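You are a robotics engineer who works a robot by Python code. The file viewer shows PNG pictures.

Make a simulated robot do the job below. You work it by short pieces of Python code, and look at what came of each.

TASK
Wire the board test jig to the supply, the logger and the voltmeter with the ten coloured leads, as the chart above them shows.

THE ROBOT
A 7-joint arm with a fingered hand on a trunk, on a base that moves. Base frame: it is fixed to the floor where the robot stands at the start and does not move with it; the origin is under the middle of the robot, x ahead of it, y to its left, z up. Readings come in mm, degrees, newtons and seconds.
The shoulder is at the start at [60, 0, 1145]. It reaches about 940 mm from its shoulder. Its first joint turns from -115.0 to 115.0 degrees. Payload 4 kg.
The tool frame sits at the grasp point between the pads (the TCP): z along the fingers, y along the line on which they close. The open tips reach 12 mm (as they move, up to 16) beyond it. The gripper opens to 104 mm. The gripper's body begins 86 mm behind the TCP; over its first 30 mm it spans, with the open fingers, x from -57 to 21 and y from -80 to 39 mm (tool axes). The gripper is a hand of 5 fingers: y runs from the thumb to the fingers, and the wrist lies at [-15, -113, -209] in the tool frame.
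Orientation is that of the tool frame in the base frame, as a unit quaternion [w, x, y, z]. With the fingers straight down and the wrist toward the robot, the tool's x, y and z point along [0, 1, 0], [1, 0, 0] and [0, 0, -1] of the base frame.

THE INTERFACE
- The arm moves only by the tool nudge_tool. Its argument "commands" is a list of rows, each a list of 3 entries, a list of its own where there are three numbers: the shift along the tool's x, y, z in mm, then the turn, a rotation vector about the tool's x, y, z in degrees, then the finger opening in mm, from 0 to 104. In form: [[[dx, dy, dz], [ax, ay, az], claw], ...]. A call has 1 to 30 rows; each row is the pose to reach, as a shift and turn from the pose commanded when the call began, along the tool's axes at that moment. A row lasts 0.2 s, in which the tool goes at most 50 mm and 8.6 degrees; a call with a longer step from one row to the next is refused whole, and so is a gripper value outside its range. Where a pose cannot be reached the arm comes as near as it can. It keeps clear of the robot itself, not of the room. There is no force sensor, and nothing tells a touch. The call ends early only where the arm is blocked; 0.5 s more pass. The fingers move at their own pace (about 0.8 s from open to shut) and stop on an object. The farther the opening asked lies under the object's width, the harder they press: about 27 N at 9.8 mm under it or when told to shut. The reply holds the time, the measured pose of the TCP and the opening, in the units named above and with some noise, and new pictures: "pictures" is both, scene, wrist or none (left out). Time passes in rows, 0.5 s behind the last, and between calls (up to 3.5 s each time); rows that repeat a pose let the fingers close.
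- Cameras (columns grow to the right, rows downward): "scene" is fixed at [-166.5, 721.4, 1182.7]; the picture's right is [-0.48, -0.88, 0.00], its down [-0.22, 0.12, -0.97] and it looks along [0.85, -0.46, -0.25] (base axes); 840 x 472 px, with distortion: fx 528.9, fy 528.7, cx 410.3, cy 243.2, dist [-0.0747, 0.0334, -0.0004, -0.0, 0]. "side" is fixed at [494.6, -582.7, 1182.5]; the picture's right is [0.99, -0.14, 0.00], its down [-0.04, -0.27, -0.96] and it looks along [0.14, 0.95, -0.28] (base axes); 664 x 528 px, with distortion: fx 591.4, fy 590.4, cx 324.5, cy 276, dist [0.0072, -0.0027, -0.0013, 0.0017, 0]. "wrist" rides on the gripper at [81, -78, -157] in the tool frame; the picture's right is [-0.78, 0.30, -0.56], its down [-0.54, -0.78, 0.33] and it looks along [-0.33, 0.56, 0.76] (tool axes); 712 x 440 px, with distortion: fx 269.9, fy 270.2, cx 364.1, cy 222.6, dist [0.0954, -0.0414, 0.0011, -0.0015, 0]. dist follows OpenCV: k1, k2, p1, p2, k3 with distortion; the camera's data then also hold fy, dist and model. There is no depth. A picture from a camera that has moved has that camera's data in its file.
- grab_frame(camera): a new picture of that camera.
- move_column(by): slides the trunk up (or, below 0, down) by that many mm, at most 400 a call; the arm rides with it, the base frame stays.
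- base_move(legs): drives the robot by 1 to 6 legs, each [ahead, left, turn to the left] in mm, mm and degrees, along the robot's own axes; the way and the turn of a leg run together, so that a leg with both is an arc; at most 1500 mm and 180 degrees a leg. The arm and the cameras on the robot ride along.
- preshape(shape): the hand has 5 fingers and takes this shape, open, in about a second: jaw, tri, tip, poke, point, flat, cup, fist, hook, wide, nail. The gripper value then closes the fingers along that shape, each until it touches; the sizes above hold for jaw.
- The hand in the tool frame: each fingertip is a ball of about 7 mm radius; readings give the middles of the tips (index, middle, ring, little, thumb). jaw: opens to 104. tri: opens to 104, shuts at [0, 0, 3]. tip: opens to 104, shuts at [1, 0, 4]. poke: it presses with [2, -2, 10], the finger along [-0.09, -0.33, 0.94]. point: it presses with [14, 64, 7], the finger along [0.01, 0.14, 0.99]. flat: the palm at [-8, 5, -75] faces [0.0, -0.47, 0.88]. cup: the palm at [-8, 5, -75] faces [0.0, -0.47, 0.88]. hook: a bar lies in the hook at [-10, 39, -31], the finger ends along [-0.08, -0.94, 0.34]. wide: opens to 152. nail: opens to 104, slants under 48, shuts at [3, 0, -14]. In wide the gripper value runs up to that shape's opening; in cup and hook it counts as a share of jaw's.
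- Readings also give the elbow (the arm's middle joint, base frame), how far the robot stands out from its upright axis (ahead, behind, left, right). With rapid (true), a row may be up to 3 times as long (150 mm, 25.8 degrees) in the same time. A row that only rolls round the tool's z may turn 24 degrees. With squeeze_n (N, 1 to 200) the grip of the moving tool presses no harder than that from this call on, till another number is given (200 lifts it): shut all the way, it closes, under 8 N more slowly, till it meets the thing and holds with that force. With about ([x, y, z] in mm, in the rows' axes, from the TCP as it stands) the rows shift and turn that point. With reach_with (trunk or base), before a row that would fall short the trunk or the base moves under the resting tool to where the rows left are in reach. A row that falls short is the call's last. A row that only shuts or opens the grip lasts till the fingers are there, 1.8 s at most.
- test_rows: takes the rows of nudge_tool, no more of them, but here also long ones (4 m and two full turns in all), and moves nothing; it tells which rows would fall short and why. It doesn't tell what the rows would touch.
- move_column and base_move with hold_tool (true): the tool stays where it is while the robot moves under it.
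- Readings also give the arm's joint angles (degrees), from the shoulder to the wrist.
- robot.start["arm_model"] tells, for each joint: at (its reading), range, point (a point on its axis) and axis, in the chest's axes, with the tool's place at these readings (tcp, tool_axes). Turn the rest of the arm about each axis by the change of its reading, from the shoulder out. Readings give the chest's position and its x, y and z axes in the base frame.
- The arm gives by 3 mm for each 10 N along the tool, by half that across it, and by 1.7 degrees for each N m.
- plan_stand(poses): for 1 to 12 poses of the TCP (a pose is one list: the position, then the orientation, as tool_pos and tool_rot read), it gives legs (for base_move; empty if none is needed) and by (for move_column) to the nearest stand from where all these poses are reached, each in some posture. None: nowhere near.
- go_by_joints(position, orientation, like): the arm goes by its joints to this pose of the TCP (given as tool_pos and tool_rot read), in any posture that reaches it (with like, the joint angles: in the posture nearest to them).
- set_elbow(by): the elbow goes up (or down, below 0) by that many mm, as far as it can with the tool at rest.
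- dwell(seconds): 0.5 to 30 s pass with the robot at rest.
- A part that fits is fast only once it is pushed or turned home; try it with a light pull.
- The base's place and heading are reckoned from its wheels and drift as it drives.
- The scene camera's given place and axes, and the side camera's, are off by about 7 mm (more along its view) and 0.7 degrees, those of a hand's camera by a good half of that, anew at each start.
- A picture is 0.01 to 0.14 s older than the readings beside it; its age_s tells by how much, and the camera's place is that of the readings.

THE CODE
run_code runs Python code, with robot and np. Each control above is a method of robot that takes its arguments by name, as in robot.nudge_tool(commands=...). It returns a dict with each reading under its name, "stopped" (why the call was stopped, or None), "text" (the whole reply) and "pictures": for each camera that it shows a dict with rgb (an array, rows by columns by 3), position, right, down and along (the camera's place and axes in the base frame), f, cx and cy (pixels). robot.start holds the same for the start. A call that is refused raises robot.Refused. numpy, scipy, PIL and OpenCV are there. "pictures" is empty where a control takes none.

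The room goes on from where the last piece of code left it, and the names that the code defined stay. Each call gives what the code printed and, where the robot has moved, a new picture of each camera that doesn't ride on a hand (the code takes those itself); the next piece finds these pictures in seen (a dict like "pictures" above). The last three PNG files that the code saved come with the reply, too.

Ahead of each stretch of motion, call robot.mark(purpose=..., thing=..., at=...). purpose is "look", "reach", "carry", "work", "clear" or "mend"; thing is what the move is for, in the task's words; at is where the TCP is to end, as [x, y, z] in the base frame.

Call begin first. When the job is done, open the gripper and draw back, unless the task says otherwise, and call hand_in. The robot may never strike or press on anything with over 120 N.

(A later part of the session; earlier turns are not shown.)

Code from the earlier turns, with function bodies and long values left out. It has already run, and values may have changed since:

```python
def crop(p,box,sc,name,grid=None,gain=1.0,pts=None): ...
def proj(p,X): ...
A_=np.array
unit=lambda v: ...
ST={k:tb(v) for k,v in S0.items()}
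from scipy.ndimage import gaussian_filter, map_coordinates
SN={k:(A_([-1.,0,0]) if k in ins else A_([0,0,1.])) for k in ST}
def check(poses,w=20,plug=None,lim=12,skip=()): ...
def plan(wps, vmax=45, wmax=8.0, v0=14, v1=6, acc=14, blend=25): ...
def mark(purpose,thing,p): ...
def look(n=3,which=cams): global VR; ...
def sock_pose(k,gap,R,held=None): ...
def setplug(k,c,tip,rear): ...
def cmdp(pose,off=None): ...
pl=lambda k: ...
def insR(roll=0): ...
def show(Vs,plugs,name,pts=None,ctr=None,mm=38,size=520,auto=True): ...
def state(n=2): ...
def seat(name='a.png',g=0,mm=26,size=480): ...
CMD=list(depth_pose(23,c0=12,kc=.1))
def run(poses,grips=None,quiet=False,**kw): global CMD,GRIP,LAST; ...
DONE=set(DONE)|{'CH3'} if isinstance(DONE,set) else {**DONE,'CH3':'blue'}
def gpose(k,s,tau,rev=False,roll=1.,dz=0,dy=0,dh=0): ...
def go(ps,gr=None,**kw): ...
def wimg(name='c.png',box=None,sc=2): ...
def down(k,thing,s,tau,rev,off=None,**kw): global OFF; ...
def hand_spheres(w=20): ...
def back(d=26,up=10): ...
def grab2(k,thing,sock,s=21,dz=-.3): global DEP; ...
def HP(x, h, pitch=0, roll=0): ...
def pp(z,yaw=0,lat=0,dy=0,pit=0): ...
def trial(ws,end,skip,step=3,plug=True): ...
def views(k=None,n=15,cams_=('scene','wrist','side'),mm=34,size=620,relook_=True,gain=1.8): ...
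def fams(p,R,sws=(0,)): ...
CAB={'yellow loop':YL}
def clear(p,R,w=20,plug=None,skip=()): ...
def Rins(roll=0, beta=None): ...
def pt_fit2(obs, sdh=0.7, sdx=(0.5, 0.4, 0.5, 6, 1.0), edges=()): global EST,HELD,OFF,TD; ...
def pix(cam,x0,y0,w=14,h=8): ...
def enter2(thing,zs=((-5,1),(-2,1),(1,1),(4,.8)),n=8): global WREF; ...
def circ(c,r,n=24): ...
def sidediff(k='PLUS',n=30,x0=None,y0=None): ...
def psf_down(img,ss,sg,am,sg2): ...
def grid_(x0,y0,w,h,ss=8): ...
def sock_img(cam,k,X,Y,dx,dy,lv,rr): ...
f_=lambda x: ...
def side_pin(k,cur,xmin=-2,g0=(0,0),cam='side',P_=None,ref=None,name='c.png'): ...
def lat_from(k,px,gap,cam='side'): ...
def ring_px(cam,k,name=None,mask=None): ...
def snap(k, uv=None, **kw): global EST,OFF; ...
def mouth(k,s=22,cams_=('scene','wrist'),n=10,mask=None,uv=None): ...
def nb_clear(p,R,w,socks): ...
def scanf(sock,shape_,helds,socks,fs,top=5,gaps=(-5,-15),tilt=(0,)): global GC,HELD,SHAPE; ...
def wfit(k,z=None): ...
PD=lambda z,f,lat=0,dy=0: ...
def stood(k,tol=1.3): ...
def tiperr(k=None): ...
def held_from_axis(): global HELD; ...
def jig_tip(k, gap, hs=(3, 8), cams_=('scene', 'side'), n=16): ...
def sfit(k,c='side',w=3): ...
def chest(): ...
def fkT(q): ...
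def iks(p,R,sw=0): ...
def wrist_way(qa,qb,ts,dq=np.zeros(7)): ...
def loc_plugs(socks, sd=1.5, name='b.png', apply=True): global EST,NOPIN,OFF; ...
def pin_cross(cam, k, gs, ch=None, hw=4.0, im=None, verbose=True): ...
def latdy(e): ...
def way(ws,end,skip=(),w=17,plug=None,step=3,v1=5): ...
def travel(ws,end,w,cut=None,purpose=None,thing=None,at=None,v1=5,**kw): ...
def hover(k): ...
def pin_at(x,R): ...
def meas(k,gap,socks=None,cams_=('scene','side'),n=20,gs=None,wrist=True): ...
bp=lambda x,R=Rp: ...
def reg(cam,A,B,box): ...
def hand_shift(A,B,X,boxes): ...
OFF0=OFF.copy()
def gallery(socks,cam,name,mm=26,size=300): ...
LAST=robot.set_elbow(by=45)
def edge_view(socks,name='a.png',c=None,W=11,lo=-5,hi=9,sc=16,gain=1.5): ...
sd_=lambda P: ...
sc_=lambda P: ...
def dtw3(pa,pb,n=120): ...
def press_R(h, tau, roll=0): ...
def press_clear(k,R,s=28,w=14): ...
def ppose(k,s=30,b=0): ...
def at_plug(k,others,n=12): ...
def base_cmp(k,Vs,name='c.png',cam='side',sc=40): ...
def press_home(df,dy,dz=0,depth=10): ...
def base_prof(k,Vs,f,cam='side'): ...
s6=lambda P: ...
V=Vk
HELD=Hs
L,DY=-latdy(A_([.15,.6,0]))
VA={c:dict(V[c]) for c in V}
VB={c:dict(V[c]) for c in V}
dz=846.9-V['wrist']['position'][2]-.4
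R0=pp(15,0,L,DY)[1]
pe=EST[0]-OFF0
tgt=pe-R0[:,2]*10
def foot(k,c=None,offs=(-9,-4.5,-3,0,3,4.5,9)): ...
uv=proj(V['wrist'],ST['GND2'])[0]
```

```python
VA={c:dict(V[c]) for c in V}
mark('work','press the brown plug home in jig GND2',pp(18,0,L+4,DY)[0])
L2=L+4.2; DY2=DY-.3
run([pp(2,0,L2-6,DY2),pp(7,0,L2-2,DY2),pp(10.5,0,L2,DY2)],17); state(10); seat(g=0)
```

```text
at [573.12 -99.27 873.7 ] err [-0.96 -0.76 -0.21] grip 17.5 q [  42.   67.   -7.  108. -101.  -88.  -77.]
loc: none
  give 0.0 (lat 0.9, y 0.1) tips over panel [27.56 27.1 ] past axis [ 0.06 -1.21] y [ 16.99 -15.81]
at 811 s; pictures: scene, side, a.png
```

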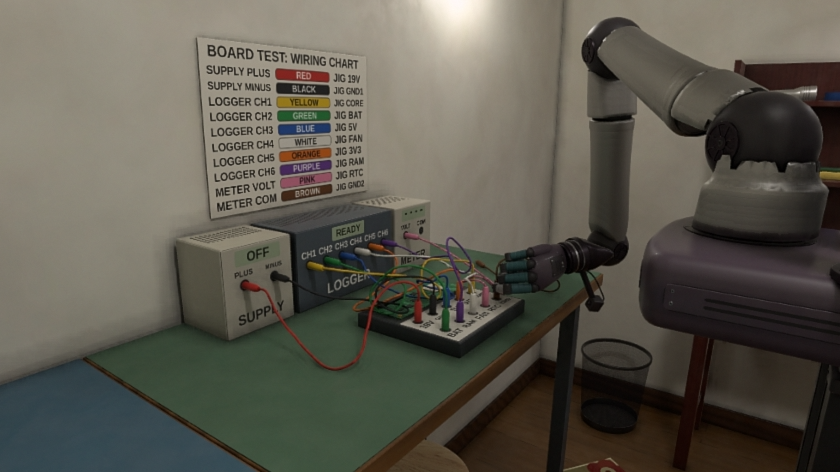

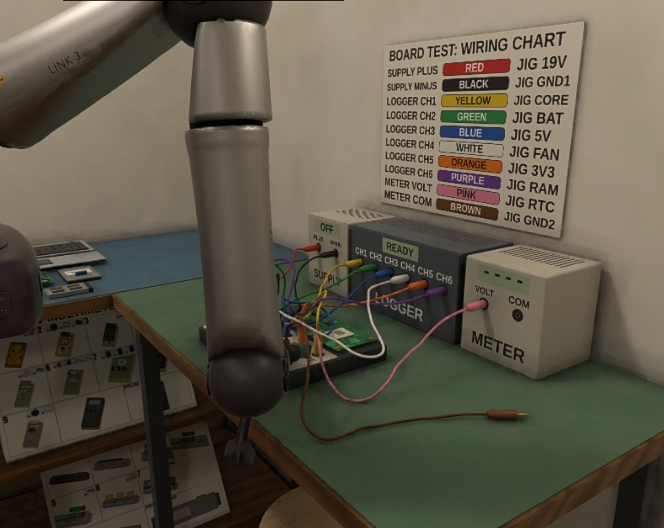

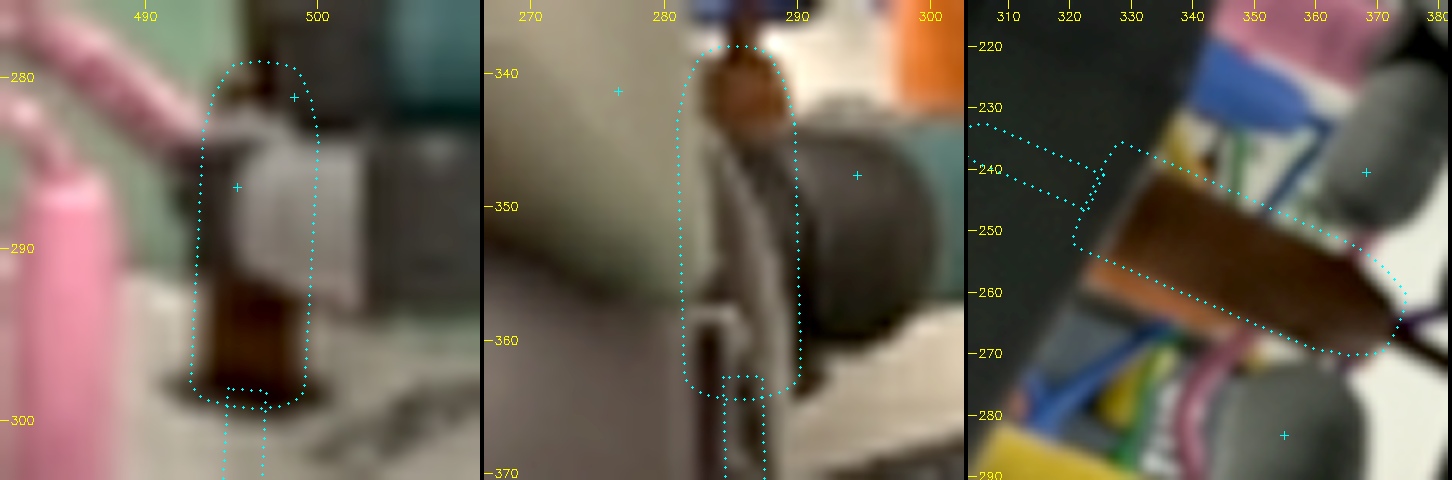

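```python
look(25); VB={c:dict(V[c]) for c in V}; DY2-=1.1
run([pp(10.3,0,L2,DY2),pp(10.3,0,L2,DY2)],[17,0],squeeze_n=10,quiet=True)
run([pp(z,y_,L2,DY2) for z,y_ in ((13.5,.5),(17,1.2),(20.3,1.8))],0,squeeze_n=27); state(25); seat(g=0); print(reg('side',VB,V,(283,336,289,341)),A_(LAST['fingertips'])[[0,4]])
```

```text
at [573.82 -97.6  870.  ] err [-0.6   1.93  5.89] grip 6.8 q [  42.   69.   -6.  107. -101.  -89.  -75.]
loc: none
  give 6.2 (lat 1.0, y 2.0) tips over panel [23.79 28.5 ] past axis [-0.27 -2.81] y [11.62 -8.09]
[-0.31  0.26] [[  3.7  10.3 -14. ]
 [ -1.8  -9.2 -17.7]]
at 813 s; pictures: scene, side, a.png
```

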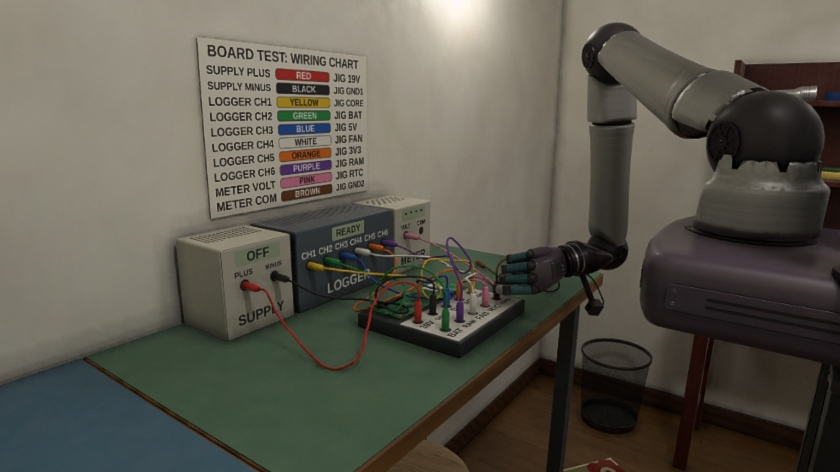

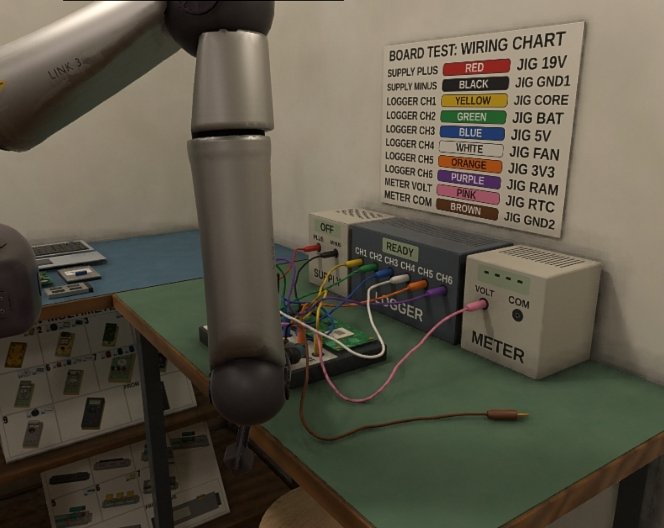

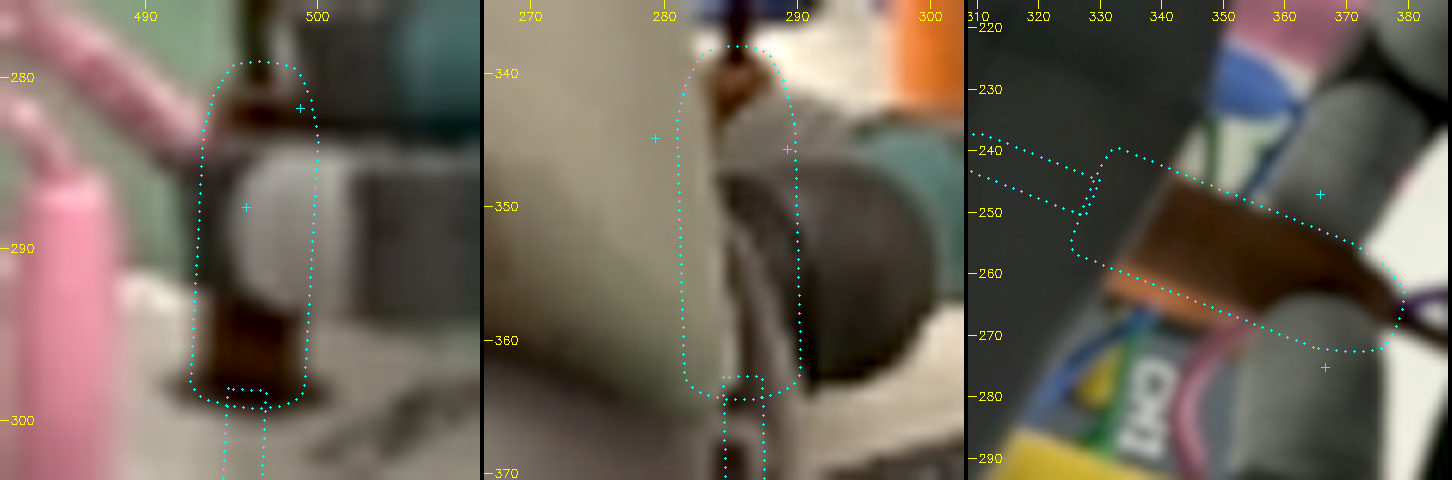

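```python
mark('clear','brown lead at jig GND2',tgt)
run([pp(13.5,.5,L2,DY2+.5),pp(12,0,L2,DY2+.8)],[0,17],quiet=True)
run(plan([CMD,(tgt+[0,0,.3],R0)],vmax=10,v0=6,v1=4,acc=4),17); look(60); loc_plugs(['CORE','BAT','RAM','5V'],name='c.png'); print(V['wrist']['position'])
edge_view(['GND2','RTC','CORE'],'a.png',lo=-4,hi=7,sc=22,W=10,gain=1.3); foot('GND2'); print(reg('side',VA,V,(283,336,289,341)),reg('scene',VA,V,(493,278,500,284)))
uv=proj(V['wrist'],ST['GND2'])[0]; crop(np.clip(V['wrist']['rgb'],0,255).astype('uint8'),(int(uv[0])-18,int(uv[1])-20,int(uv[0])+22,int(uv[1])+20),20,'b.png',grid=5,gain=1.5)
```

```text
at [ 562.5  -101.43  887.7 ] err [-1.08  0.88 -0.99] grip 18.0 q [  43.   65.   -8.  111. -103.  -88.  -77.]
CORE seen off by [0.61 0.55 1.16]
BAT seen off by [0.7  0.07 0.58]
RAM seen off by [0.55 0.27 0.13]
5V seen off by [ 1.12 -0.11  1.26]
hand shift [-0.78 -0.28 -0.78] res [array([-0.2 ,  0.25,  0.38]), array([ 0.02,  0.  , -0.19]), array([-0.15,  0.12, -0.64]), array([ 0.36, -0.36,  0.49])]
[ 421.24 -229.04  846.25]
GND2    z [ 3.   2.5  2.   1.5  1.   0.5  0.  -0.5 -1.  -1.5 -2. ]
 -9.0 [17 24 32 40 43 43 43 43 39 35 32] [25 28 33 39 41 41 41 41 38 35 33]
 -4.5 [35 35 35 34 35 39 44 46 43 39 36] [22 21 21 21 24 31 37 42 41 39 36]
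 -3.0 [30 30 29 30 34 41 47 48 45 40 36] [15 15 15 17 23 33 42 44 43 39 36]
  0.0 [31 30 28 28 30 35 41 43 41 38 35] [14 14 13 14 19 27 36 39 40 38 35]
  3.0 [37 36 35 34 38 44 49 49 44 38 35] [17 17 17 18 24 33 42 43 41 37 34]
  4.5 [49 49 48 47 50 54 58 53 45 38 34] [20 20 20 22 29 38 46 46 42 36 34]
  9.0 [18 23 28 32 35 39 43 44 41 37 33] [36 35 35 36 37 40 44 43 40 36 32]
[-1.02 -0.67] [-0.26  0.31]
at 816 s; pictures: scene, side, c.png, a.png, b.png
```

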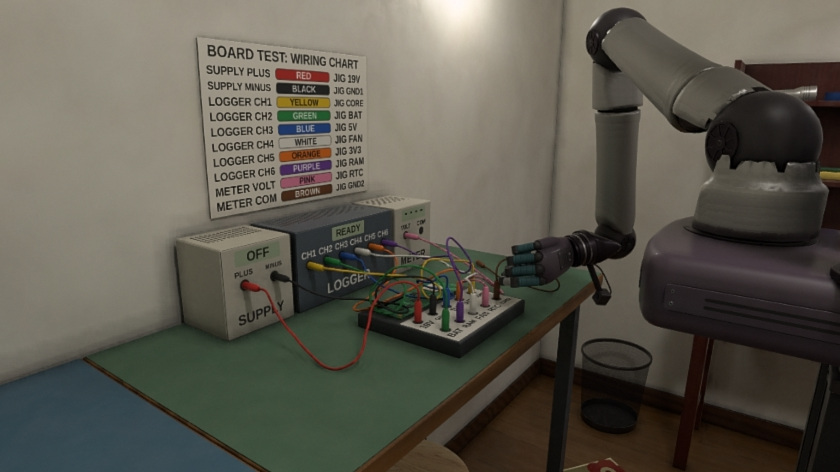

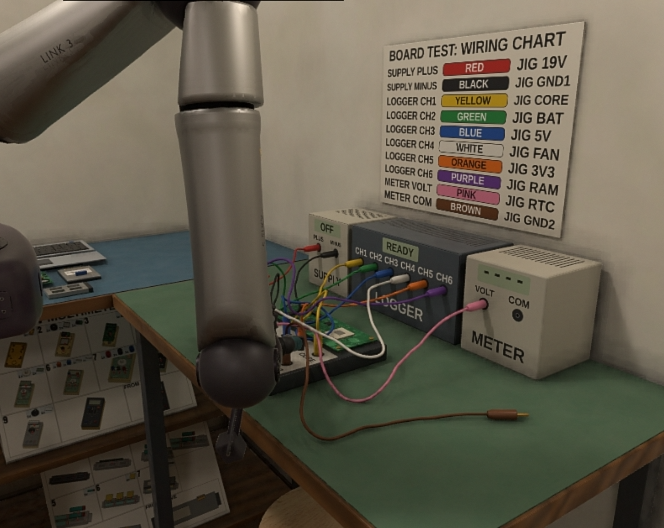

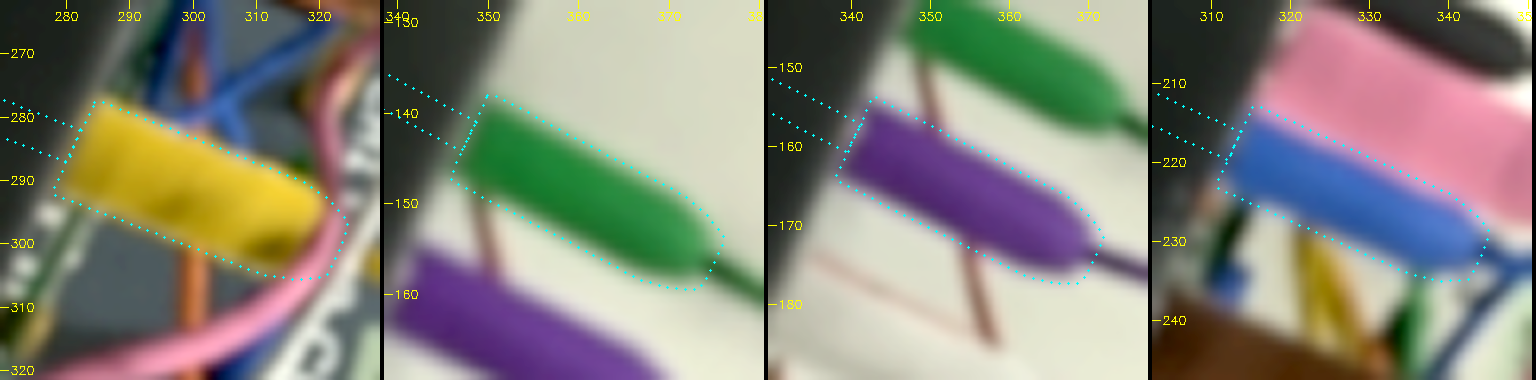

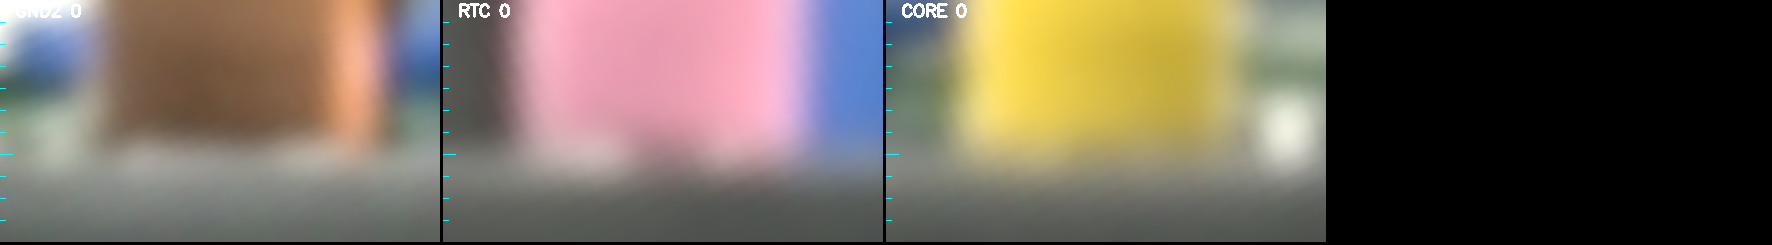

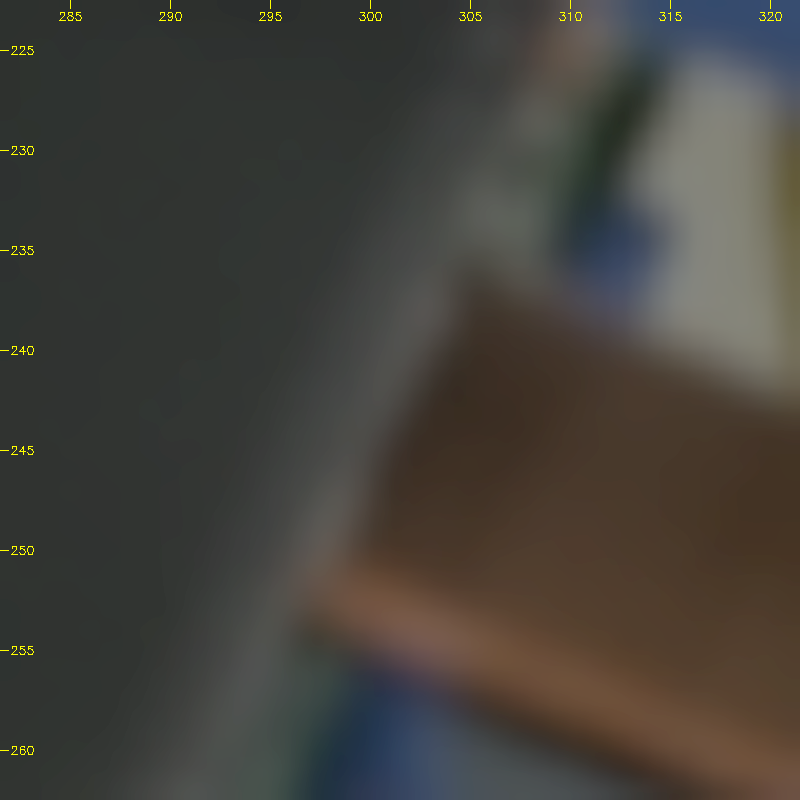

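```python
CAB['brown']=A_([[560,-103,881],[562,-104,905],[572,-112,925],[585,-130,920],[580,-160,880],[560,-205,840],[555,-245,824],[600,-270,824],[700,-327,826]],float)
crop(np.clip(V['side']['rgb'],0,255).astype('uint8'),(260,270,560,470),4,'a.png',grid=20,gain=1.4,pts=proj(V['side'],CAB['brown']))
gp=gpose('brown2',22,20,False,roll=1e-6,dz=-1.1); hp=cmdp((gp[0]+[0,0,17],gp[1]),A_([-.3,.3,-.7]))
qa=iks(CMD[0]+[-35,-20,55],CMD[1],-10)[1]; qb=iks(hp[0]+[0,0,40],hp[1],15)[1]; print(qa.round(),qb.round())
w=wrist_way(qa,qb,np.linspace(0,1,9),[0,0,0,0,0,20,0])
P_=[[528,-120,940],[570,-185,975],[625,-255,985],[672,-310,978],[702,-342,962],[715,-354,942],[717,-353,920],[716,-346,895],[714,-338,870]]
ws=[(back(20,12),CMD[1])]+[(p_,R) for p_,(p,R,W) in zip(P_,w)]
ps=way(ws,hp,skip=('brown2','GND2')); print(hp[0])
```

```text
[  46.   55.  -11.  116. -109.  -92.  -74.] [ 29.  63.  17.  72. 111. -62. -25.]
36 {}
[[  42.   64.   -9.  112. -103.  -89.  -77.]
 [  47.   53.  -10.  118. -104.  -90.  -74.]
 [  44.   46.  -12.  124.  -81.  -84.  -70.]
 [  44.   45.   -4.  124.  -53.  -74.  -66.]
 [  45.   48.    8.  119.  -26.  -68.  -67.]
 [  45.   53.   18.  112.   -2.  -68.  -66.]
 [  46.   59.   27.  105.   17.  -71.  -63.]
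 [  47.   65.   35.   98.   31.  -76.  -57.]
 [  48.   70.   44.   92.   42.  -82.  -48.]
 [  49.   75.   52.   85.   53.  -87.  -39.]
 [  51.   80.   60.   78.   62.  -90.  -31.]
 [  50.   82.   59.   72.   73.  -87.  -23.]
 [  49.   84.   58.   70.   72.  -85.  -22.]]
max step [2. 4. 4. 3. 9. 4. 3.] turn 177
[ 715.72 -338.66  830.5 ]
at 816 s; pictures: a.png
```

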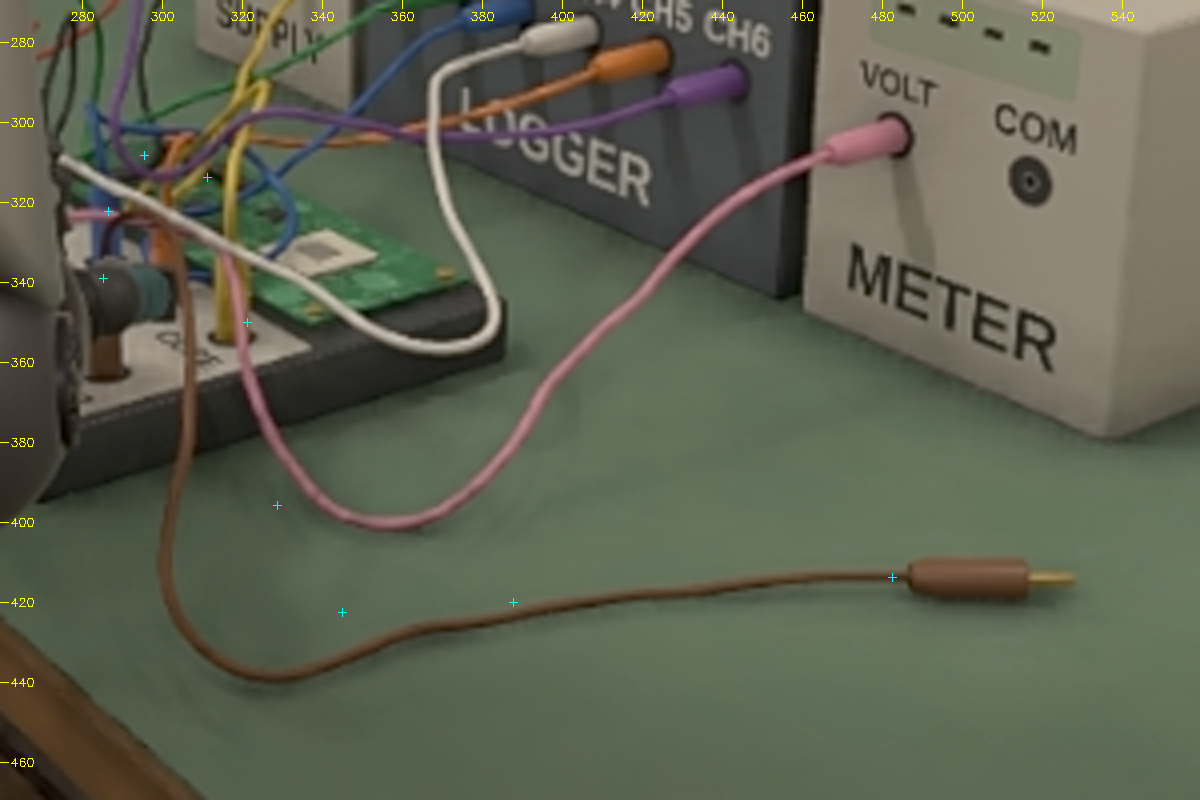

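```python
wimg('c.png')
crop(np.clip(V['scene']['rgb'],0,255).astype('uint8'),(470,225,620,320),8,'b.png',grid=10,gain=1.7)
S=hand_spheres(17); Cc=EST[0]+A_([s_[0] for s_ in S if s_[2]=='thumb'])@EST[1].T; print(Cc[[0,5,8,13,18]].round())
crop(np.clip(V['side']['rgb'],0,255).astype('uint8'),(250,300,350,450),7,'a.png',grid=10,gain=1.6,pts=proj(V['side'],Cc[[0,5,13,18]]))
```

```text
[[ 552. -123.  887.]
 [ 553. -145.  889.]
 [ 553. -145.  889.]
 [ 529. -162.  901.]
 [ 478. -161.  897.]]
at 816 s; pictures: c.png, b.png, a.png
```

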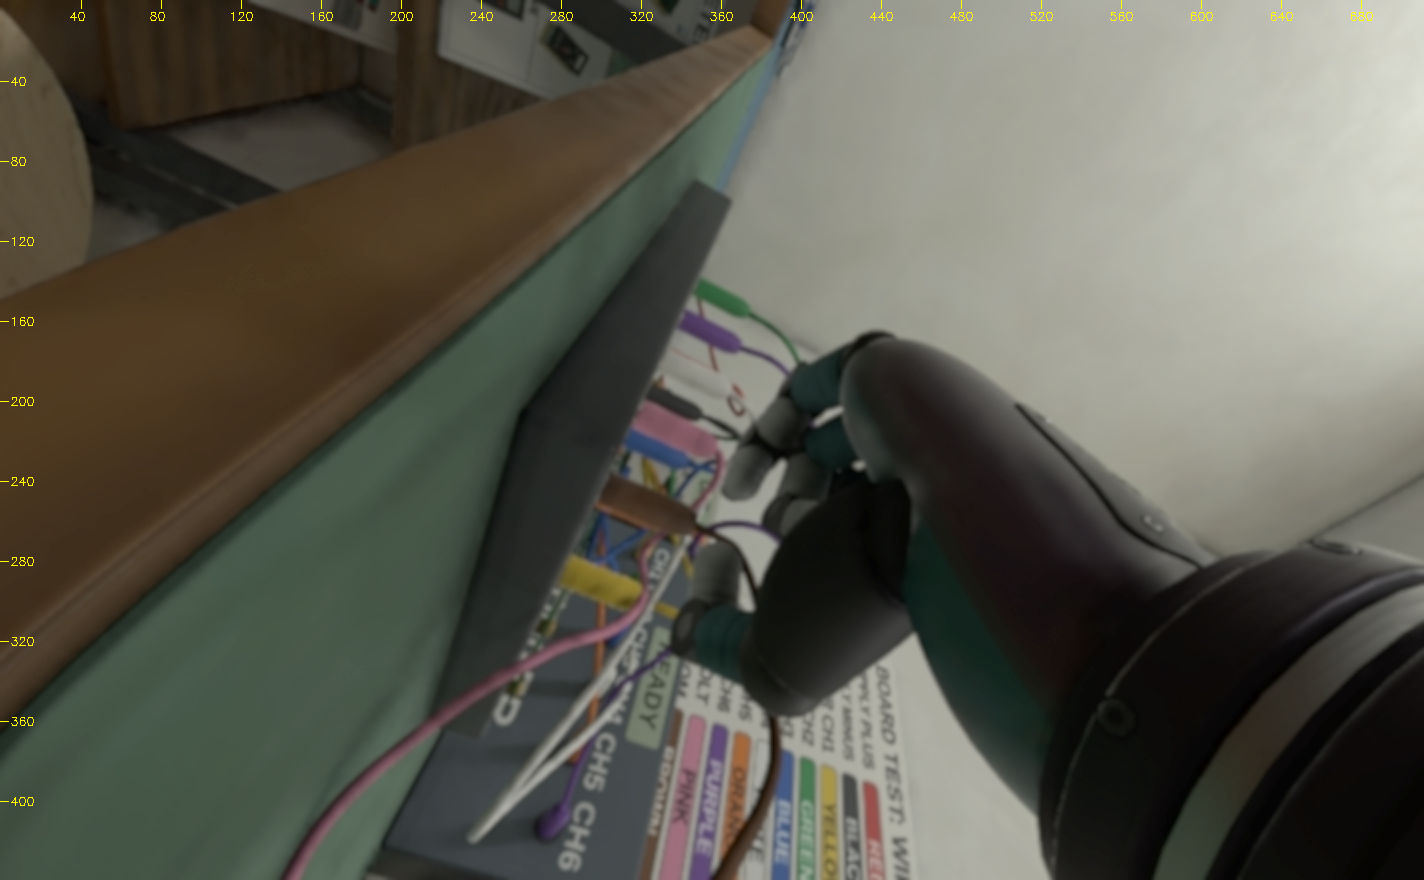

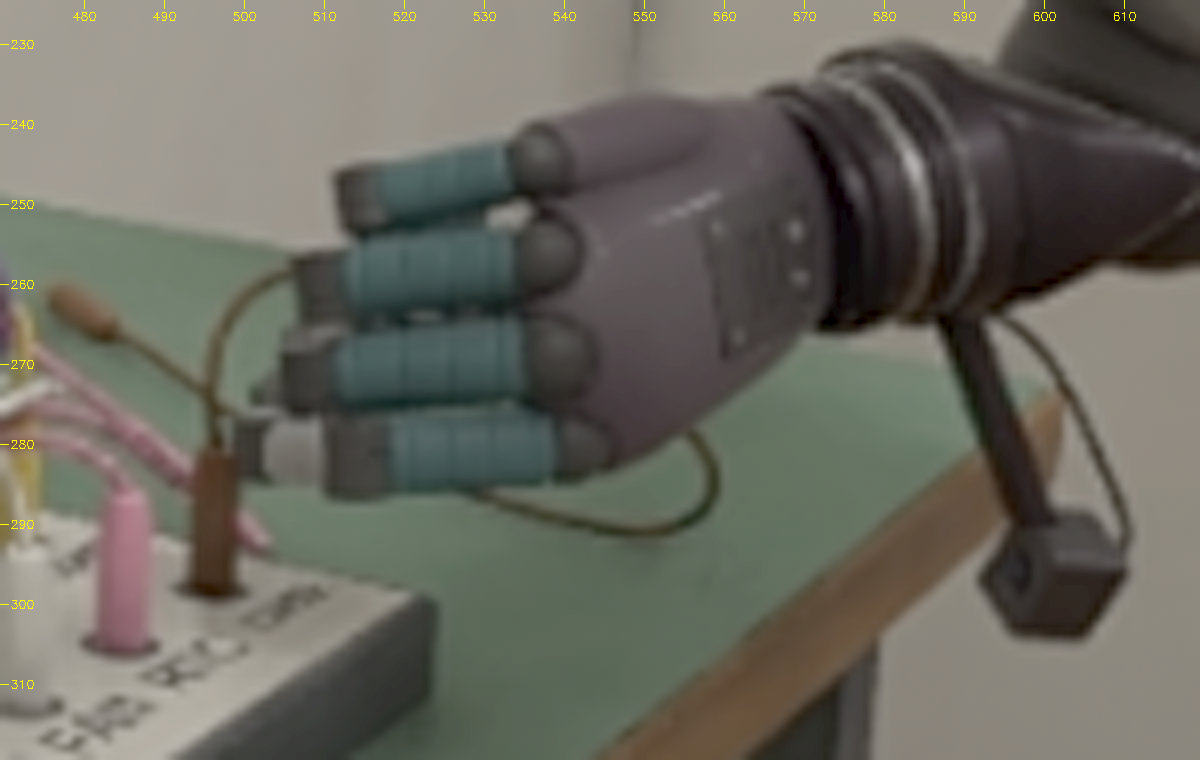

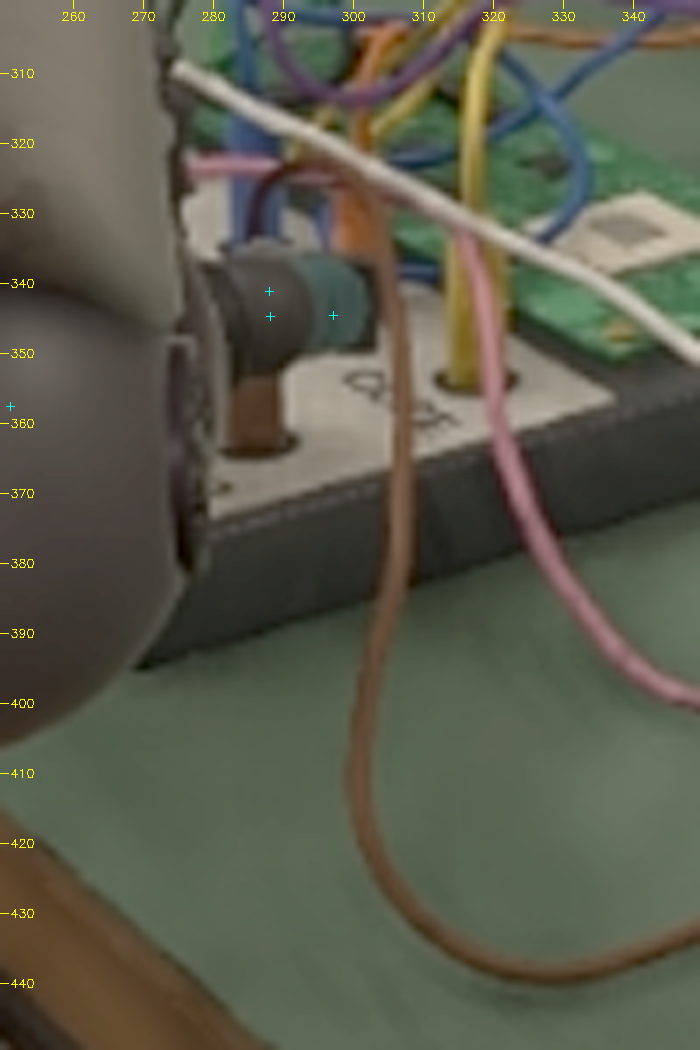

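```python
CAB['brown']=A_([[560,-103,881],[559,-106,900],[556,-125,916],[549,-155,920],[538,-190,908],[522,-225,882],[507,-255,850],[510,-278,828],[545,-283,824],[600,-288,824],[700,-327,826]],float)
crop(np.clip(V['side']['rgb'],0,255).astype('uint8'),(260,290,460,470),4,'a.png',grid=20,gain=1.4,pts=proj(V['side'],CAB['brown']))
crop(np.clip(V['scene']['rgb'],0,255).astype('uint8'),(470,225,620,320),6,'b.png',grid=10,gain=1.7,pts=proj(V['scene'],CAB['brown']))
P_=[[518,-95,955],[560,-175,1000],[622,-250,1003],[672,-310,988],[702,-342,965],[715,-354,942],[717,-353,920],[716,-346,895],[714,-338,870]]
ws=[(CMD[0]+[-38,12,4],CMD[1])]+[(p_,R) for p_,(p,R,W) in zip(P_,w)]
ps=way(ws,hp,skip=('brown2','GND2'))
```

```text
37 {('brown', 'cam'): (10.5, 14)}
[[  42.   64.   -9.  112. -102.  -89.  -78.]
 [  45.   54.  -10.  122. -107.  -90.  -77.]
 [  45.   41.  -13.  127.  -88.  -85.  -70.]
 [  37.   41.  -13.  127.  -60.  -79.  -63.]
 [  37.   45.   -4.  122.  -32.  -71.  -60.]
 [  39.   50.    8.  115.   -7.  -67.  -61.]
 [  40.   55.   18.  107.   14.  -68.  -59.]
 [  42.   60.   27.  100.   30.  -72.  -55.]
 [  44.   65.   35.   94.   43.  -77.  -47.]
 [  46.   70.   44.   87.   54.  -82.  -39.]
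 [  48.   75.   52.   80.   64.  -86.  -31.]
 [  49.   78.   58.   73.   74.  -86.  -24.]
 [  48.   82.   56.   70.   74.  -84.  -22.]]
max step [ 3.  7.  5.  4. 10.  3.  3.] turn 177
at 816 s; pictures: a.png, b.png
```

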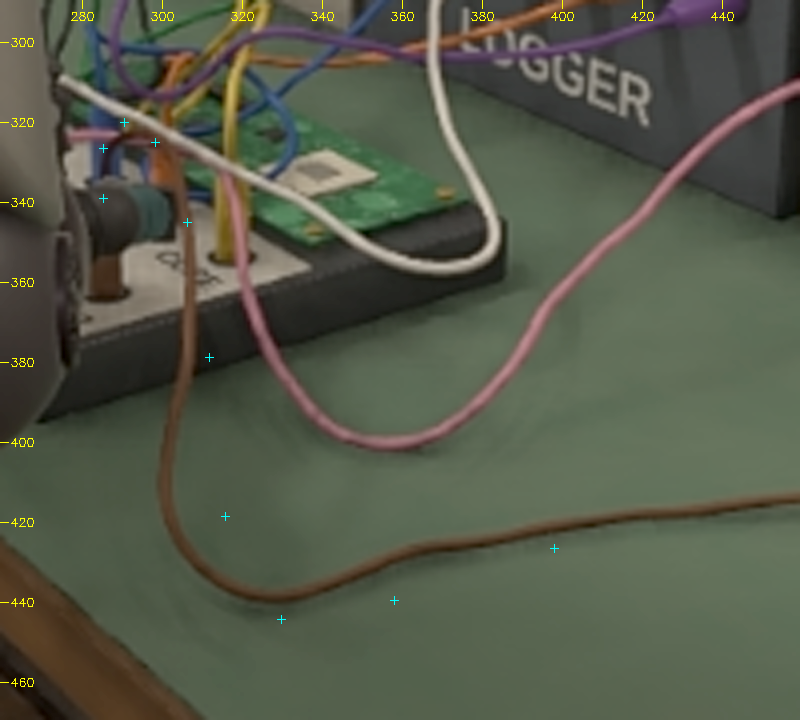

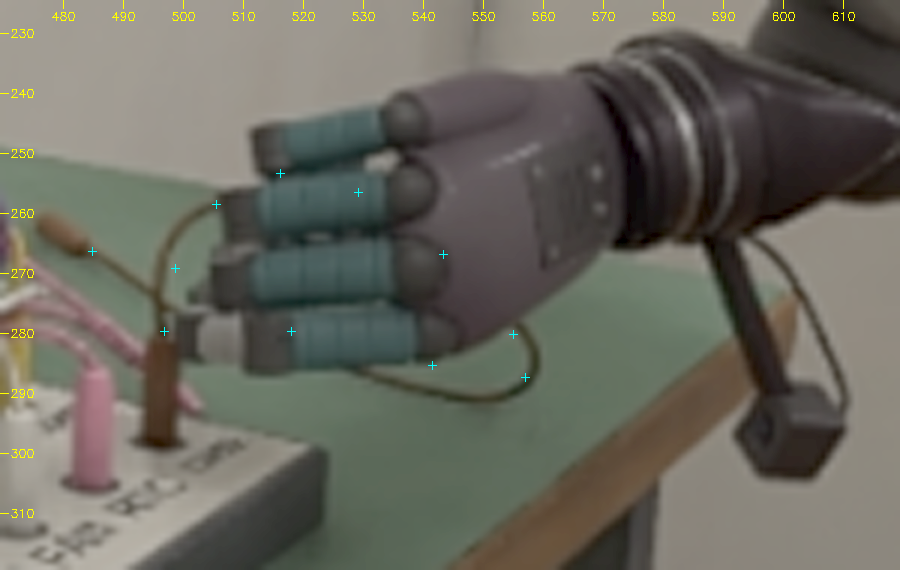

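```python
P_[1]=[558,-172,1008]; P_[2]=[622,-250,1010]
ws=[(CMD[0]+[-40,13,3],CMD[1])]+[(p_,R) for p_,(p,R,W) in zip(P_,w)]
if travel(ws,hp,17,19,'reach','brown lead, free plug',gp[0]): hover('brown2')
```

```text
at [ 704.17 -344.44  958.1 ] err [-1.21  0.68 -0.91] grip 18.0 q [ 37.  54.  13. 108.  15. -68. -55.]
at [ 717.04 -339.03  830.8 ] err [ 1.32 -0.37  0.3 ] grip 18.0 q [ 44.  77.  46.  71.  83. -77. -20.]
loc: none
est-cmd [ 1.46 -0.47  0.38]
brown2 [ 744.46 -358.79  826.61] head -37.1
at 824 s; pictures: scene, side, a.png
```

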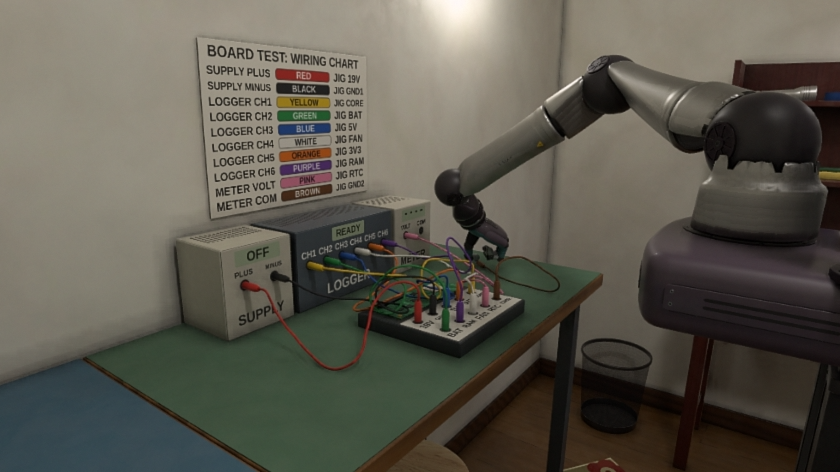

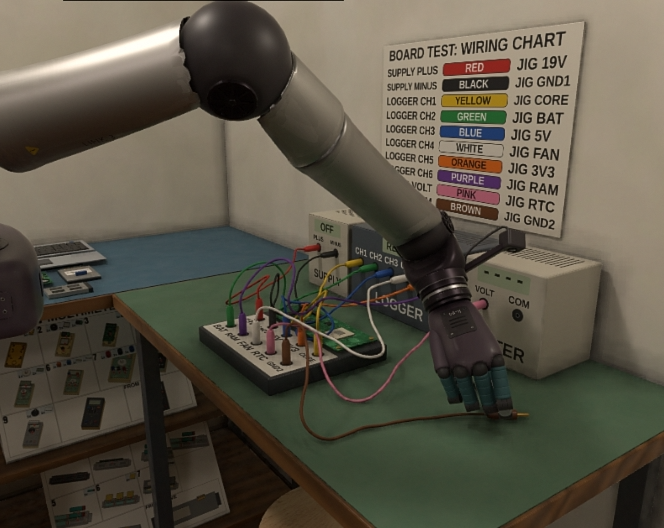

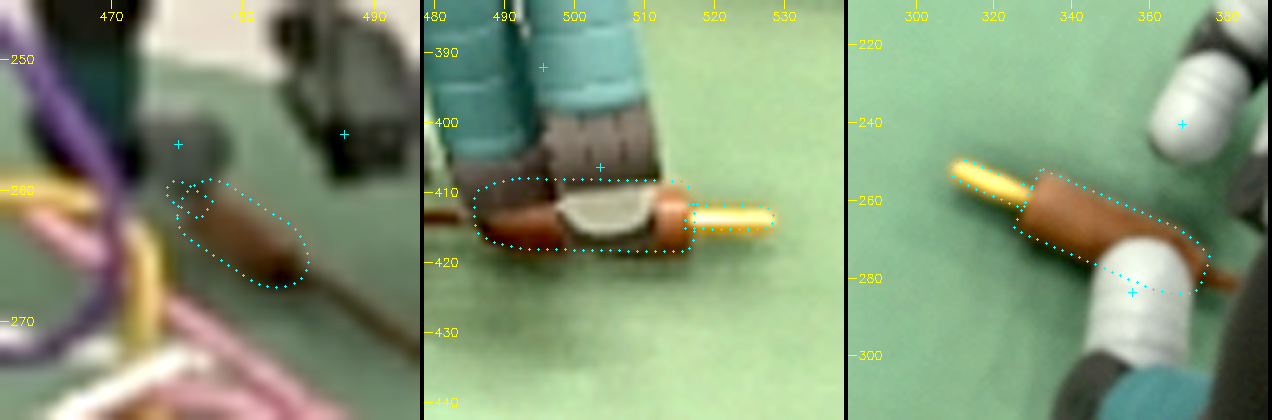

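```python
down('brown2','brown lead, free plug',22,20,False,off=A_([.8,-.3,0.]),roll=1e-6,dz=-1.1)
if stood('brown2'): print(grab2('brown2','brown lead to meter COM','COM',s=22))
for ro in (-10,0,10,20):
    e=sock_pose('COM',-1,insR(ro)); e2=sock_pose('COM',-17,insR(ro)); print(ro,check([e,e2],10,None,25,('brown2','brown')),nb_clear(*e2,9,['VOLT']),iks(*e,35)[1].round())
```

```text
loc: none
  give [0.08 0.3  0.82] tips z [827.7  829.24] lateral [ 15.85 -15.85] s [21.42 23.53] span 31.8 [  3.4  16.1 -13.8   1.9 -15.6 -15.9]
brown2 [ 744.83 -358.7   826.62] head -37.1
s [21.67 23.77] lateral [ 16.14 -15.56] z [827.7  829.24]
loc: none
lifted: span 24.3 grip 7.5
dir [ 0.78 -0.62  0.01] pitch 19.5 yaw 1.2 step 0.00 [0.08 0.1  0.2  0.07 0.24] s [21.83 23.81] past axis [ 0.5  -1.14] y [ 11.29 -12.91]
depth 0.9
True
-10 {('VOLT', 'thumb'): (7.2, 1), ('pink', 'thumb'): (11.9, 1), ('instr', 'index'): (14.4, 1), ('instr', 'thumb'): (15.0, 1)} {'VOLT': (8.9, 'thumb'), 'VOLTcord': (12.4, 'thumb')} [ 35.  67.  38.  78.  73. -62. -36.]
0 {('VOLT', 'thumb'): (12.3, 1), ('instr', 'index'): (14.4, 1), ('instr', 'thumb'): (15.0, 1), ('pink', 'thumb'): (17.1, 0)} {'VOLT': (13.3, 'thumb'), 'VOLTcord': (18.3, 'thumb')} [ 38.  65.  39.  76.  84. -55. -43.]
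10 {('instr', 'index'): (14.4, 1), ('instr', 'thumb'): (15.0, 1), ('VOLT', 'thumb'): (16.2, 1), ('pink', 'thumb'): (21.2, 0)} {'VOLT': (17.0, 'thumb'), 'VOLTcord': (22.2, 'thumb')} [ 41.  65.  39.  74.  96. -48. -52.]
20 {('instr', 'index'): (14.4, 1), ('instr', 'thumb'): (15.0, 1), ('VOLT', 'thumb'): (20.9, 1)} {'VOLT': (21.8, 'thumb'), 'VOLTcord': (26.7, 'thumb')} [ 43.  65.  39.  71. 112. -45. -64.]
at 828 s; pictures: scene, side, a.png
```

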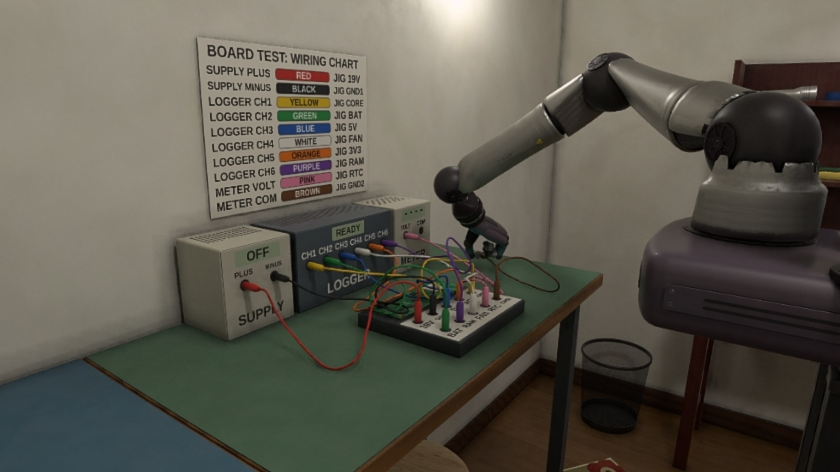

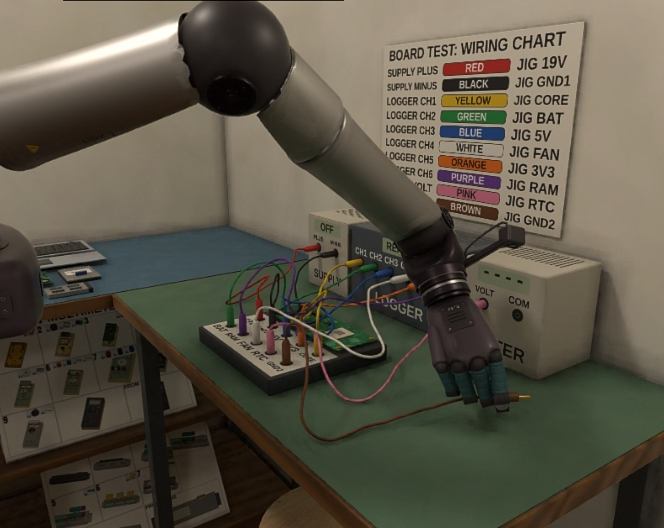

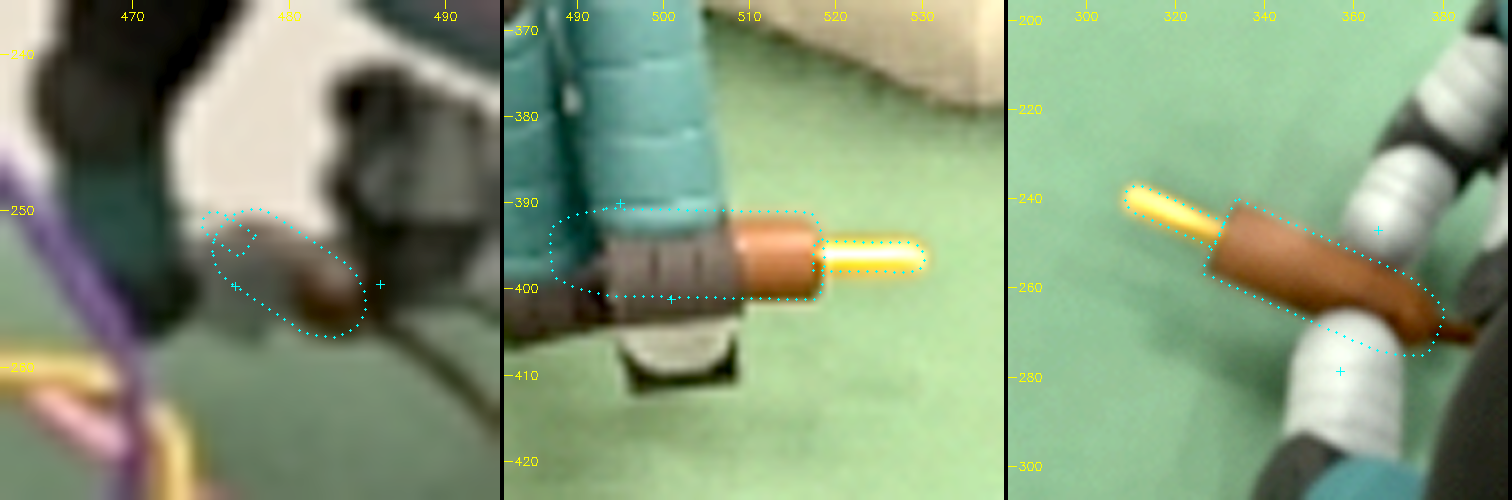

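```python
H0=HELD; OFF=A_([.3,-.3,0.])
end=cmdp(sock_pose('COM',13,insR(10)))
ws=[HP([727,-330,880],-25,0,2),HP([757,-278,903],-5,0,8),(end[0]+[-14,0,0],end[1])]
ps=trial(ws,end,('brown2','brown'))
mark('carry','brown lead to meter COM',end[0]); go(ps,0,squeeze_n=10)
look(25); loc_plugs(['VOLT']); snap('COM'); views('COM',relook_=False,cams_=('scene','wrist','side'),mm=45); pix('scene',417,226,14,9)
```

```text
11 {} reach ok
[[ 44.  76.  46.  71.  83. -77. -21.]
 [ 46.  72.  47.  78.  76. -73. -29.]
 [ 48.  69.  52.  83.  72. -65. -39.]
 [ 50.  70.  55.  79.  82. -58. -50.]
 [ 50.  71.  55.  78.  82. -58. -50.]]
max step [3. 2. 4. 3. 4. 5. 6.]
at [ 787.16 -259.06  890.  ] err [ 0.77  2.06 -0.75] grip 7.7 q [ 50.  70.  54.  78.  83. -57. -50.]
VOLT seen off by [ 1.45  0.31 -1.03]
hand shift [-1.3  -0.24 -0.12] res [array([0.05, 0.01, 0.  ])]
wrist COM ring off px [-0.01  0.38] rms 3.2 contrast 37
shift [ 0.1  -0.21  0.08]
scene [[425.4, 231.1], [430.9, 232.0], [444.0, 234.2], [420.7, 229.9]]
wrist [[308.8, 238.8], [329.8, 248.2], [377.9, 269.9], [289.7, 228.5]]
side [[509.8, 317.1], [502.5, 319.4], [484.9, 324.9], [517.0, 314.9]]
    [417 418 419 420 421 422 423 424 425 426 427 428 429 430]
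226 [12 12 11 10 10 10 12 13 14 14 14 14 15 15] [ 53  53  56  51  41  46  56  57  58  59  60  58  64 119]
227 [12 12 10  8  7  8 11 13 13 14 13 13 14 14] [ 52  53  49  25  14  26  52  57  58  58  60  59  66 119]
228 [12 10  9  6  5  7 10 13 13 14 14 14 14 11] [52 53 35 14 10 15 47 56 56 56 58 59 65 98]
229 [12 10  8  5  4  7 10 12 15 17 17 15 13  9] [53 53 20 12 17 16 47 55 56 56 57 59 57 48]
230 [12 10  6  4  4  6 10 13 16 20 21 18 14  9] [51 51 16 12 16 17 45 56 56 55 58 57 44 23]
231 [12 10  6  5  4  6 10 13 18 21 24 22 16 10] [51 51 15 11 16 17 45 54 48 37 37 37 27 16]
232 [13 11  8  5  5  8 10 13 15 18 21 21 17 11] [55 55 17  7 12 30 53 55 52 49 48 44 34 16]
233 [17 14 10  7  7  9 11 12 13 15 16 17 15 11] [51 52 33 15 20 41 55 53 54 53 54 57 53 26]
234 [24 18 14 11 10 10 12 12 12 13 13 13 13 12] [67 55 50 39 45 52 54 54 55 54 56 57 57 52]
at 830 s; pictures: scene, side, a.png, b.png, c.png
```

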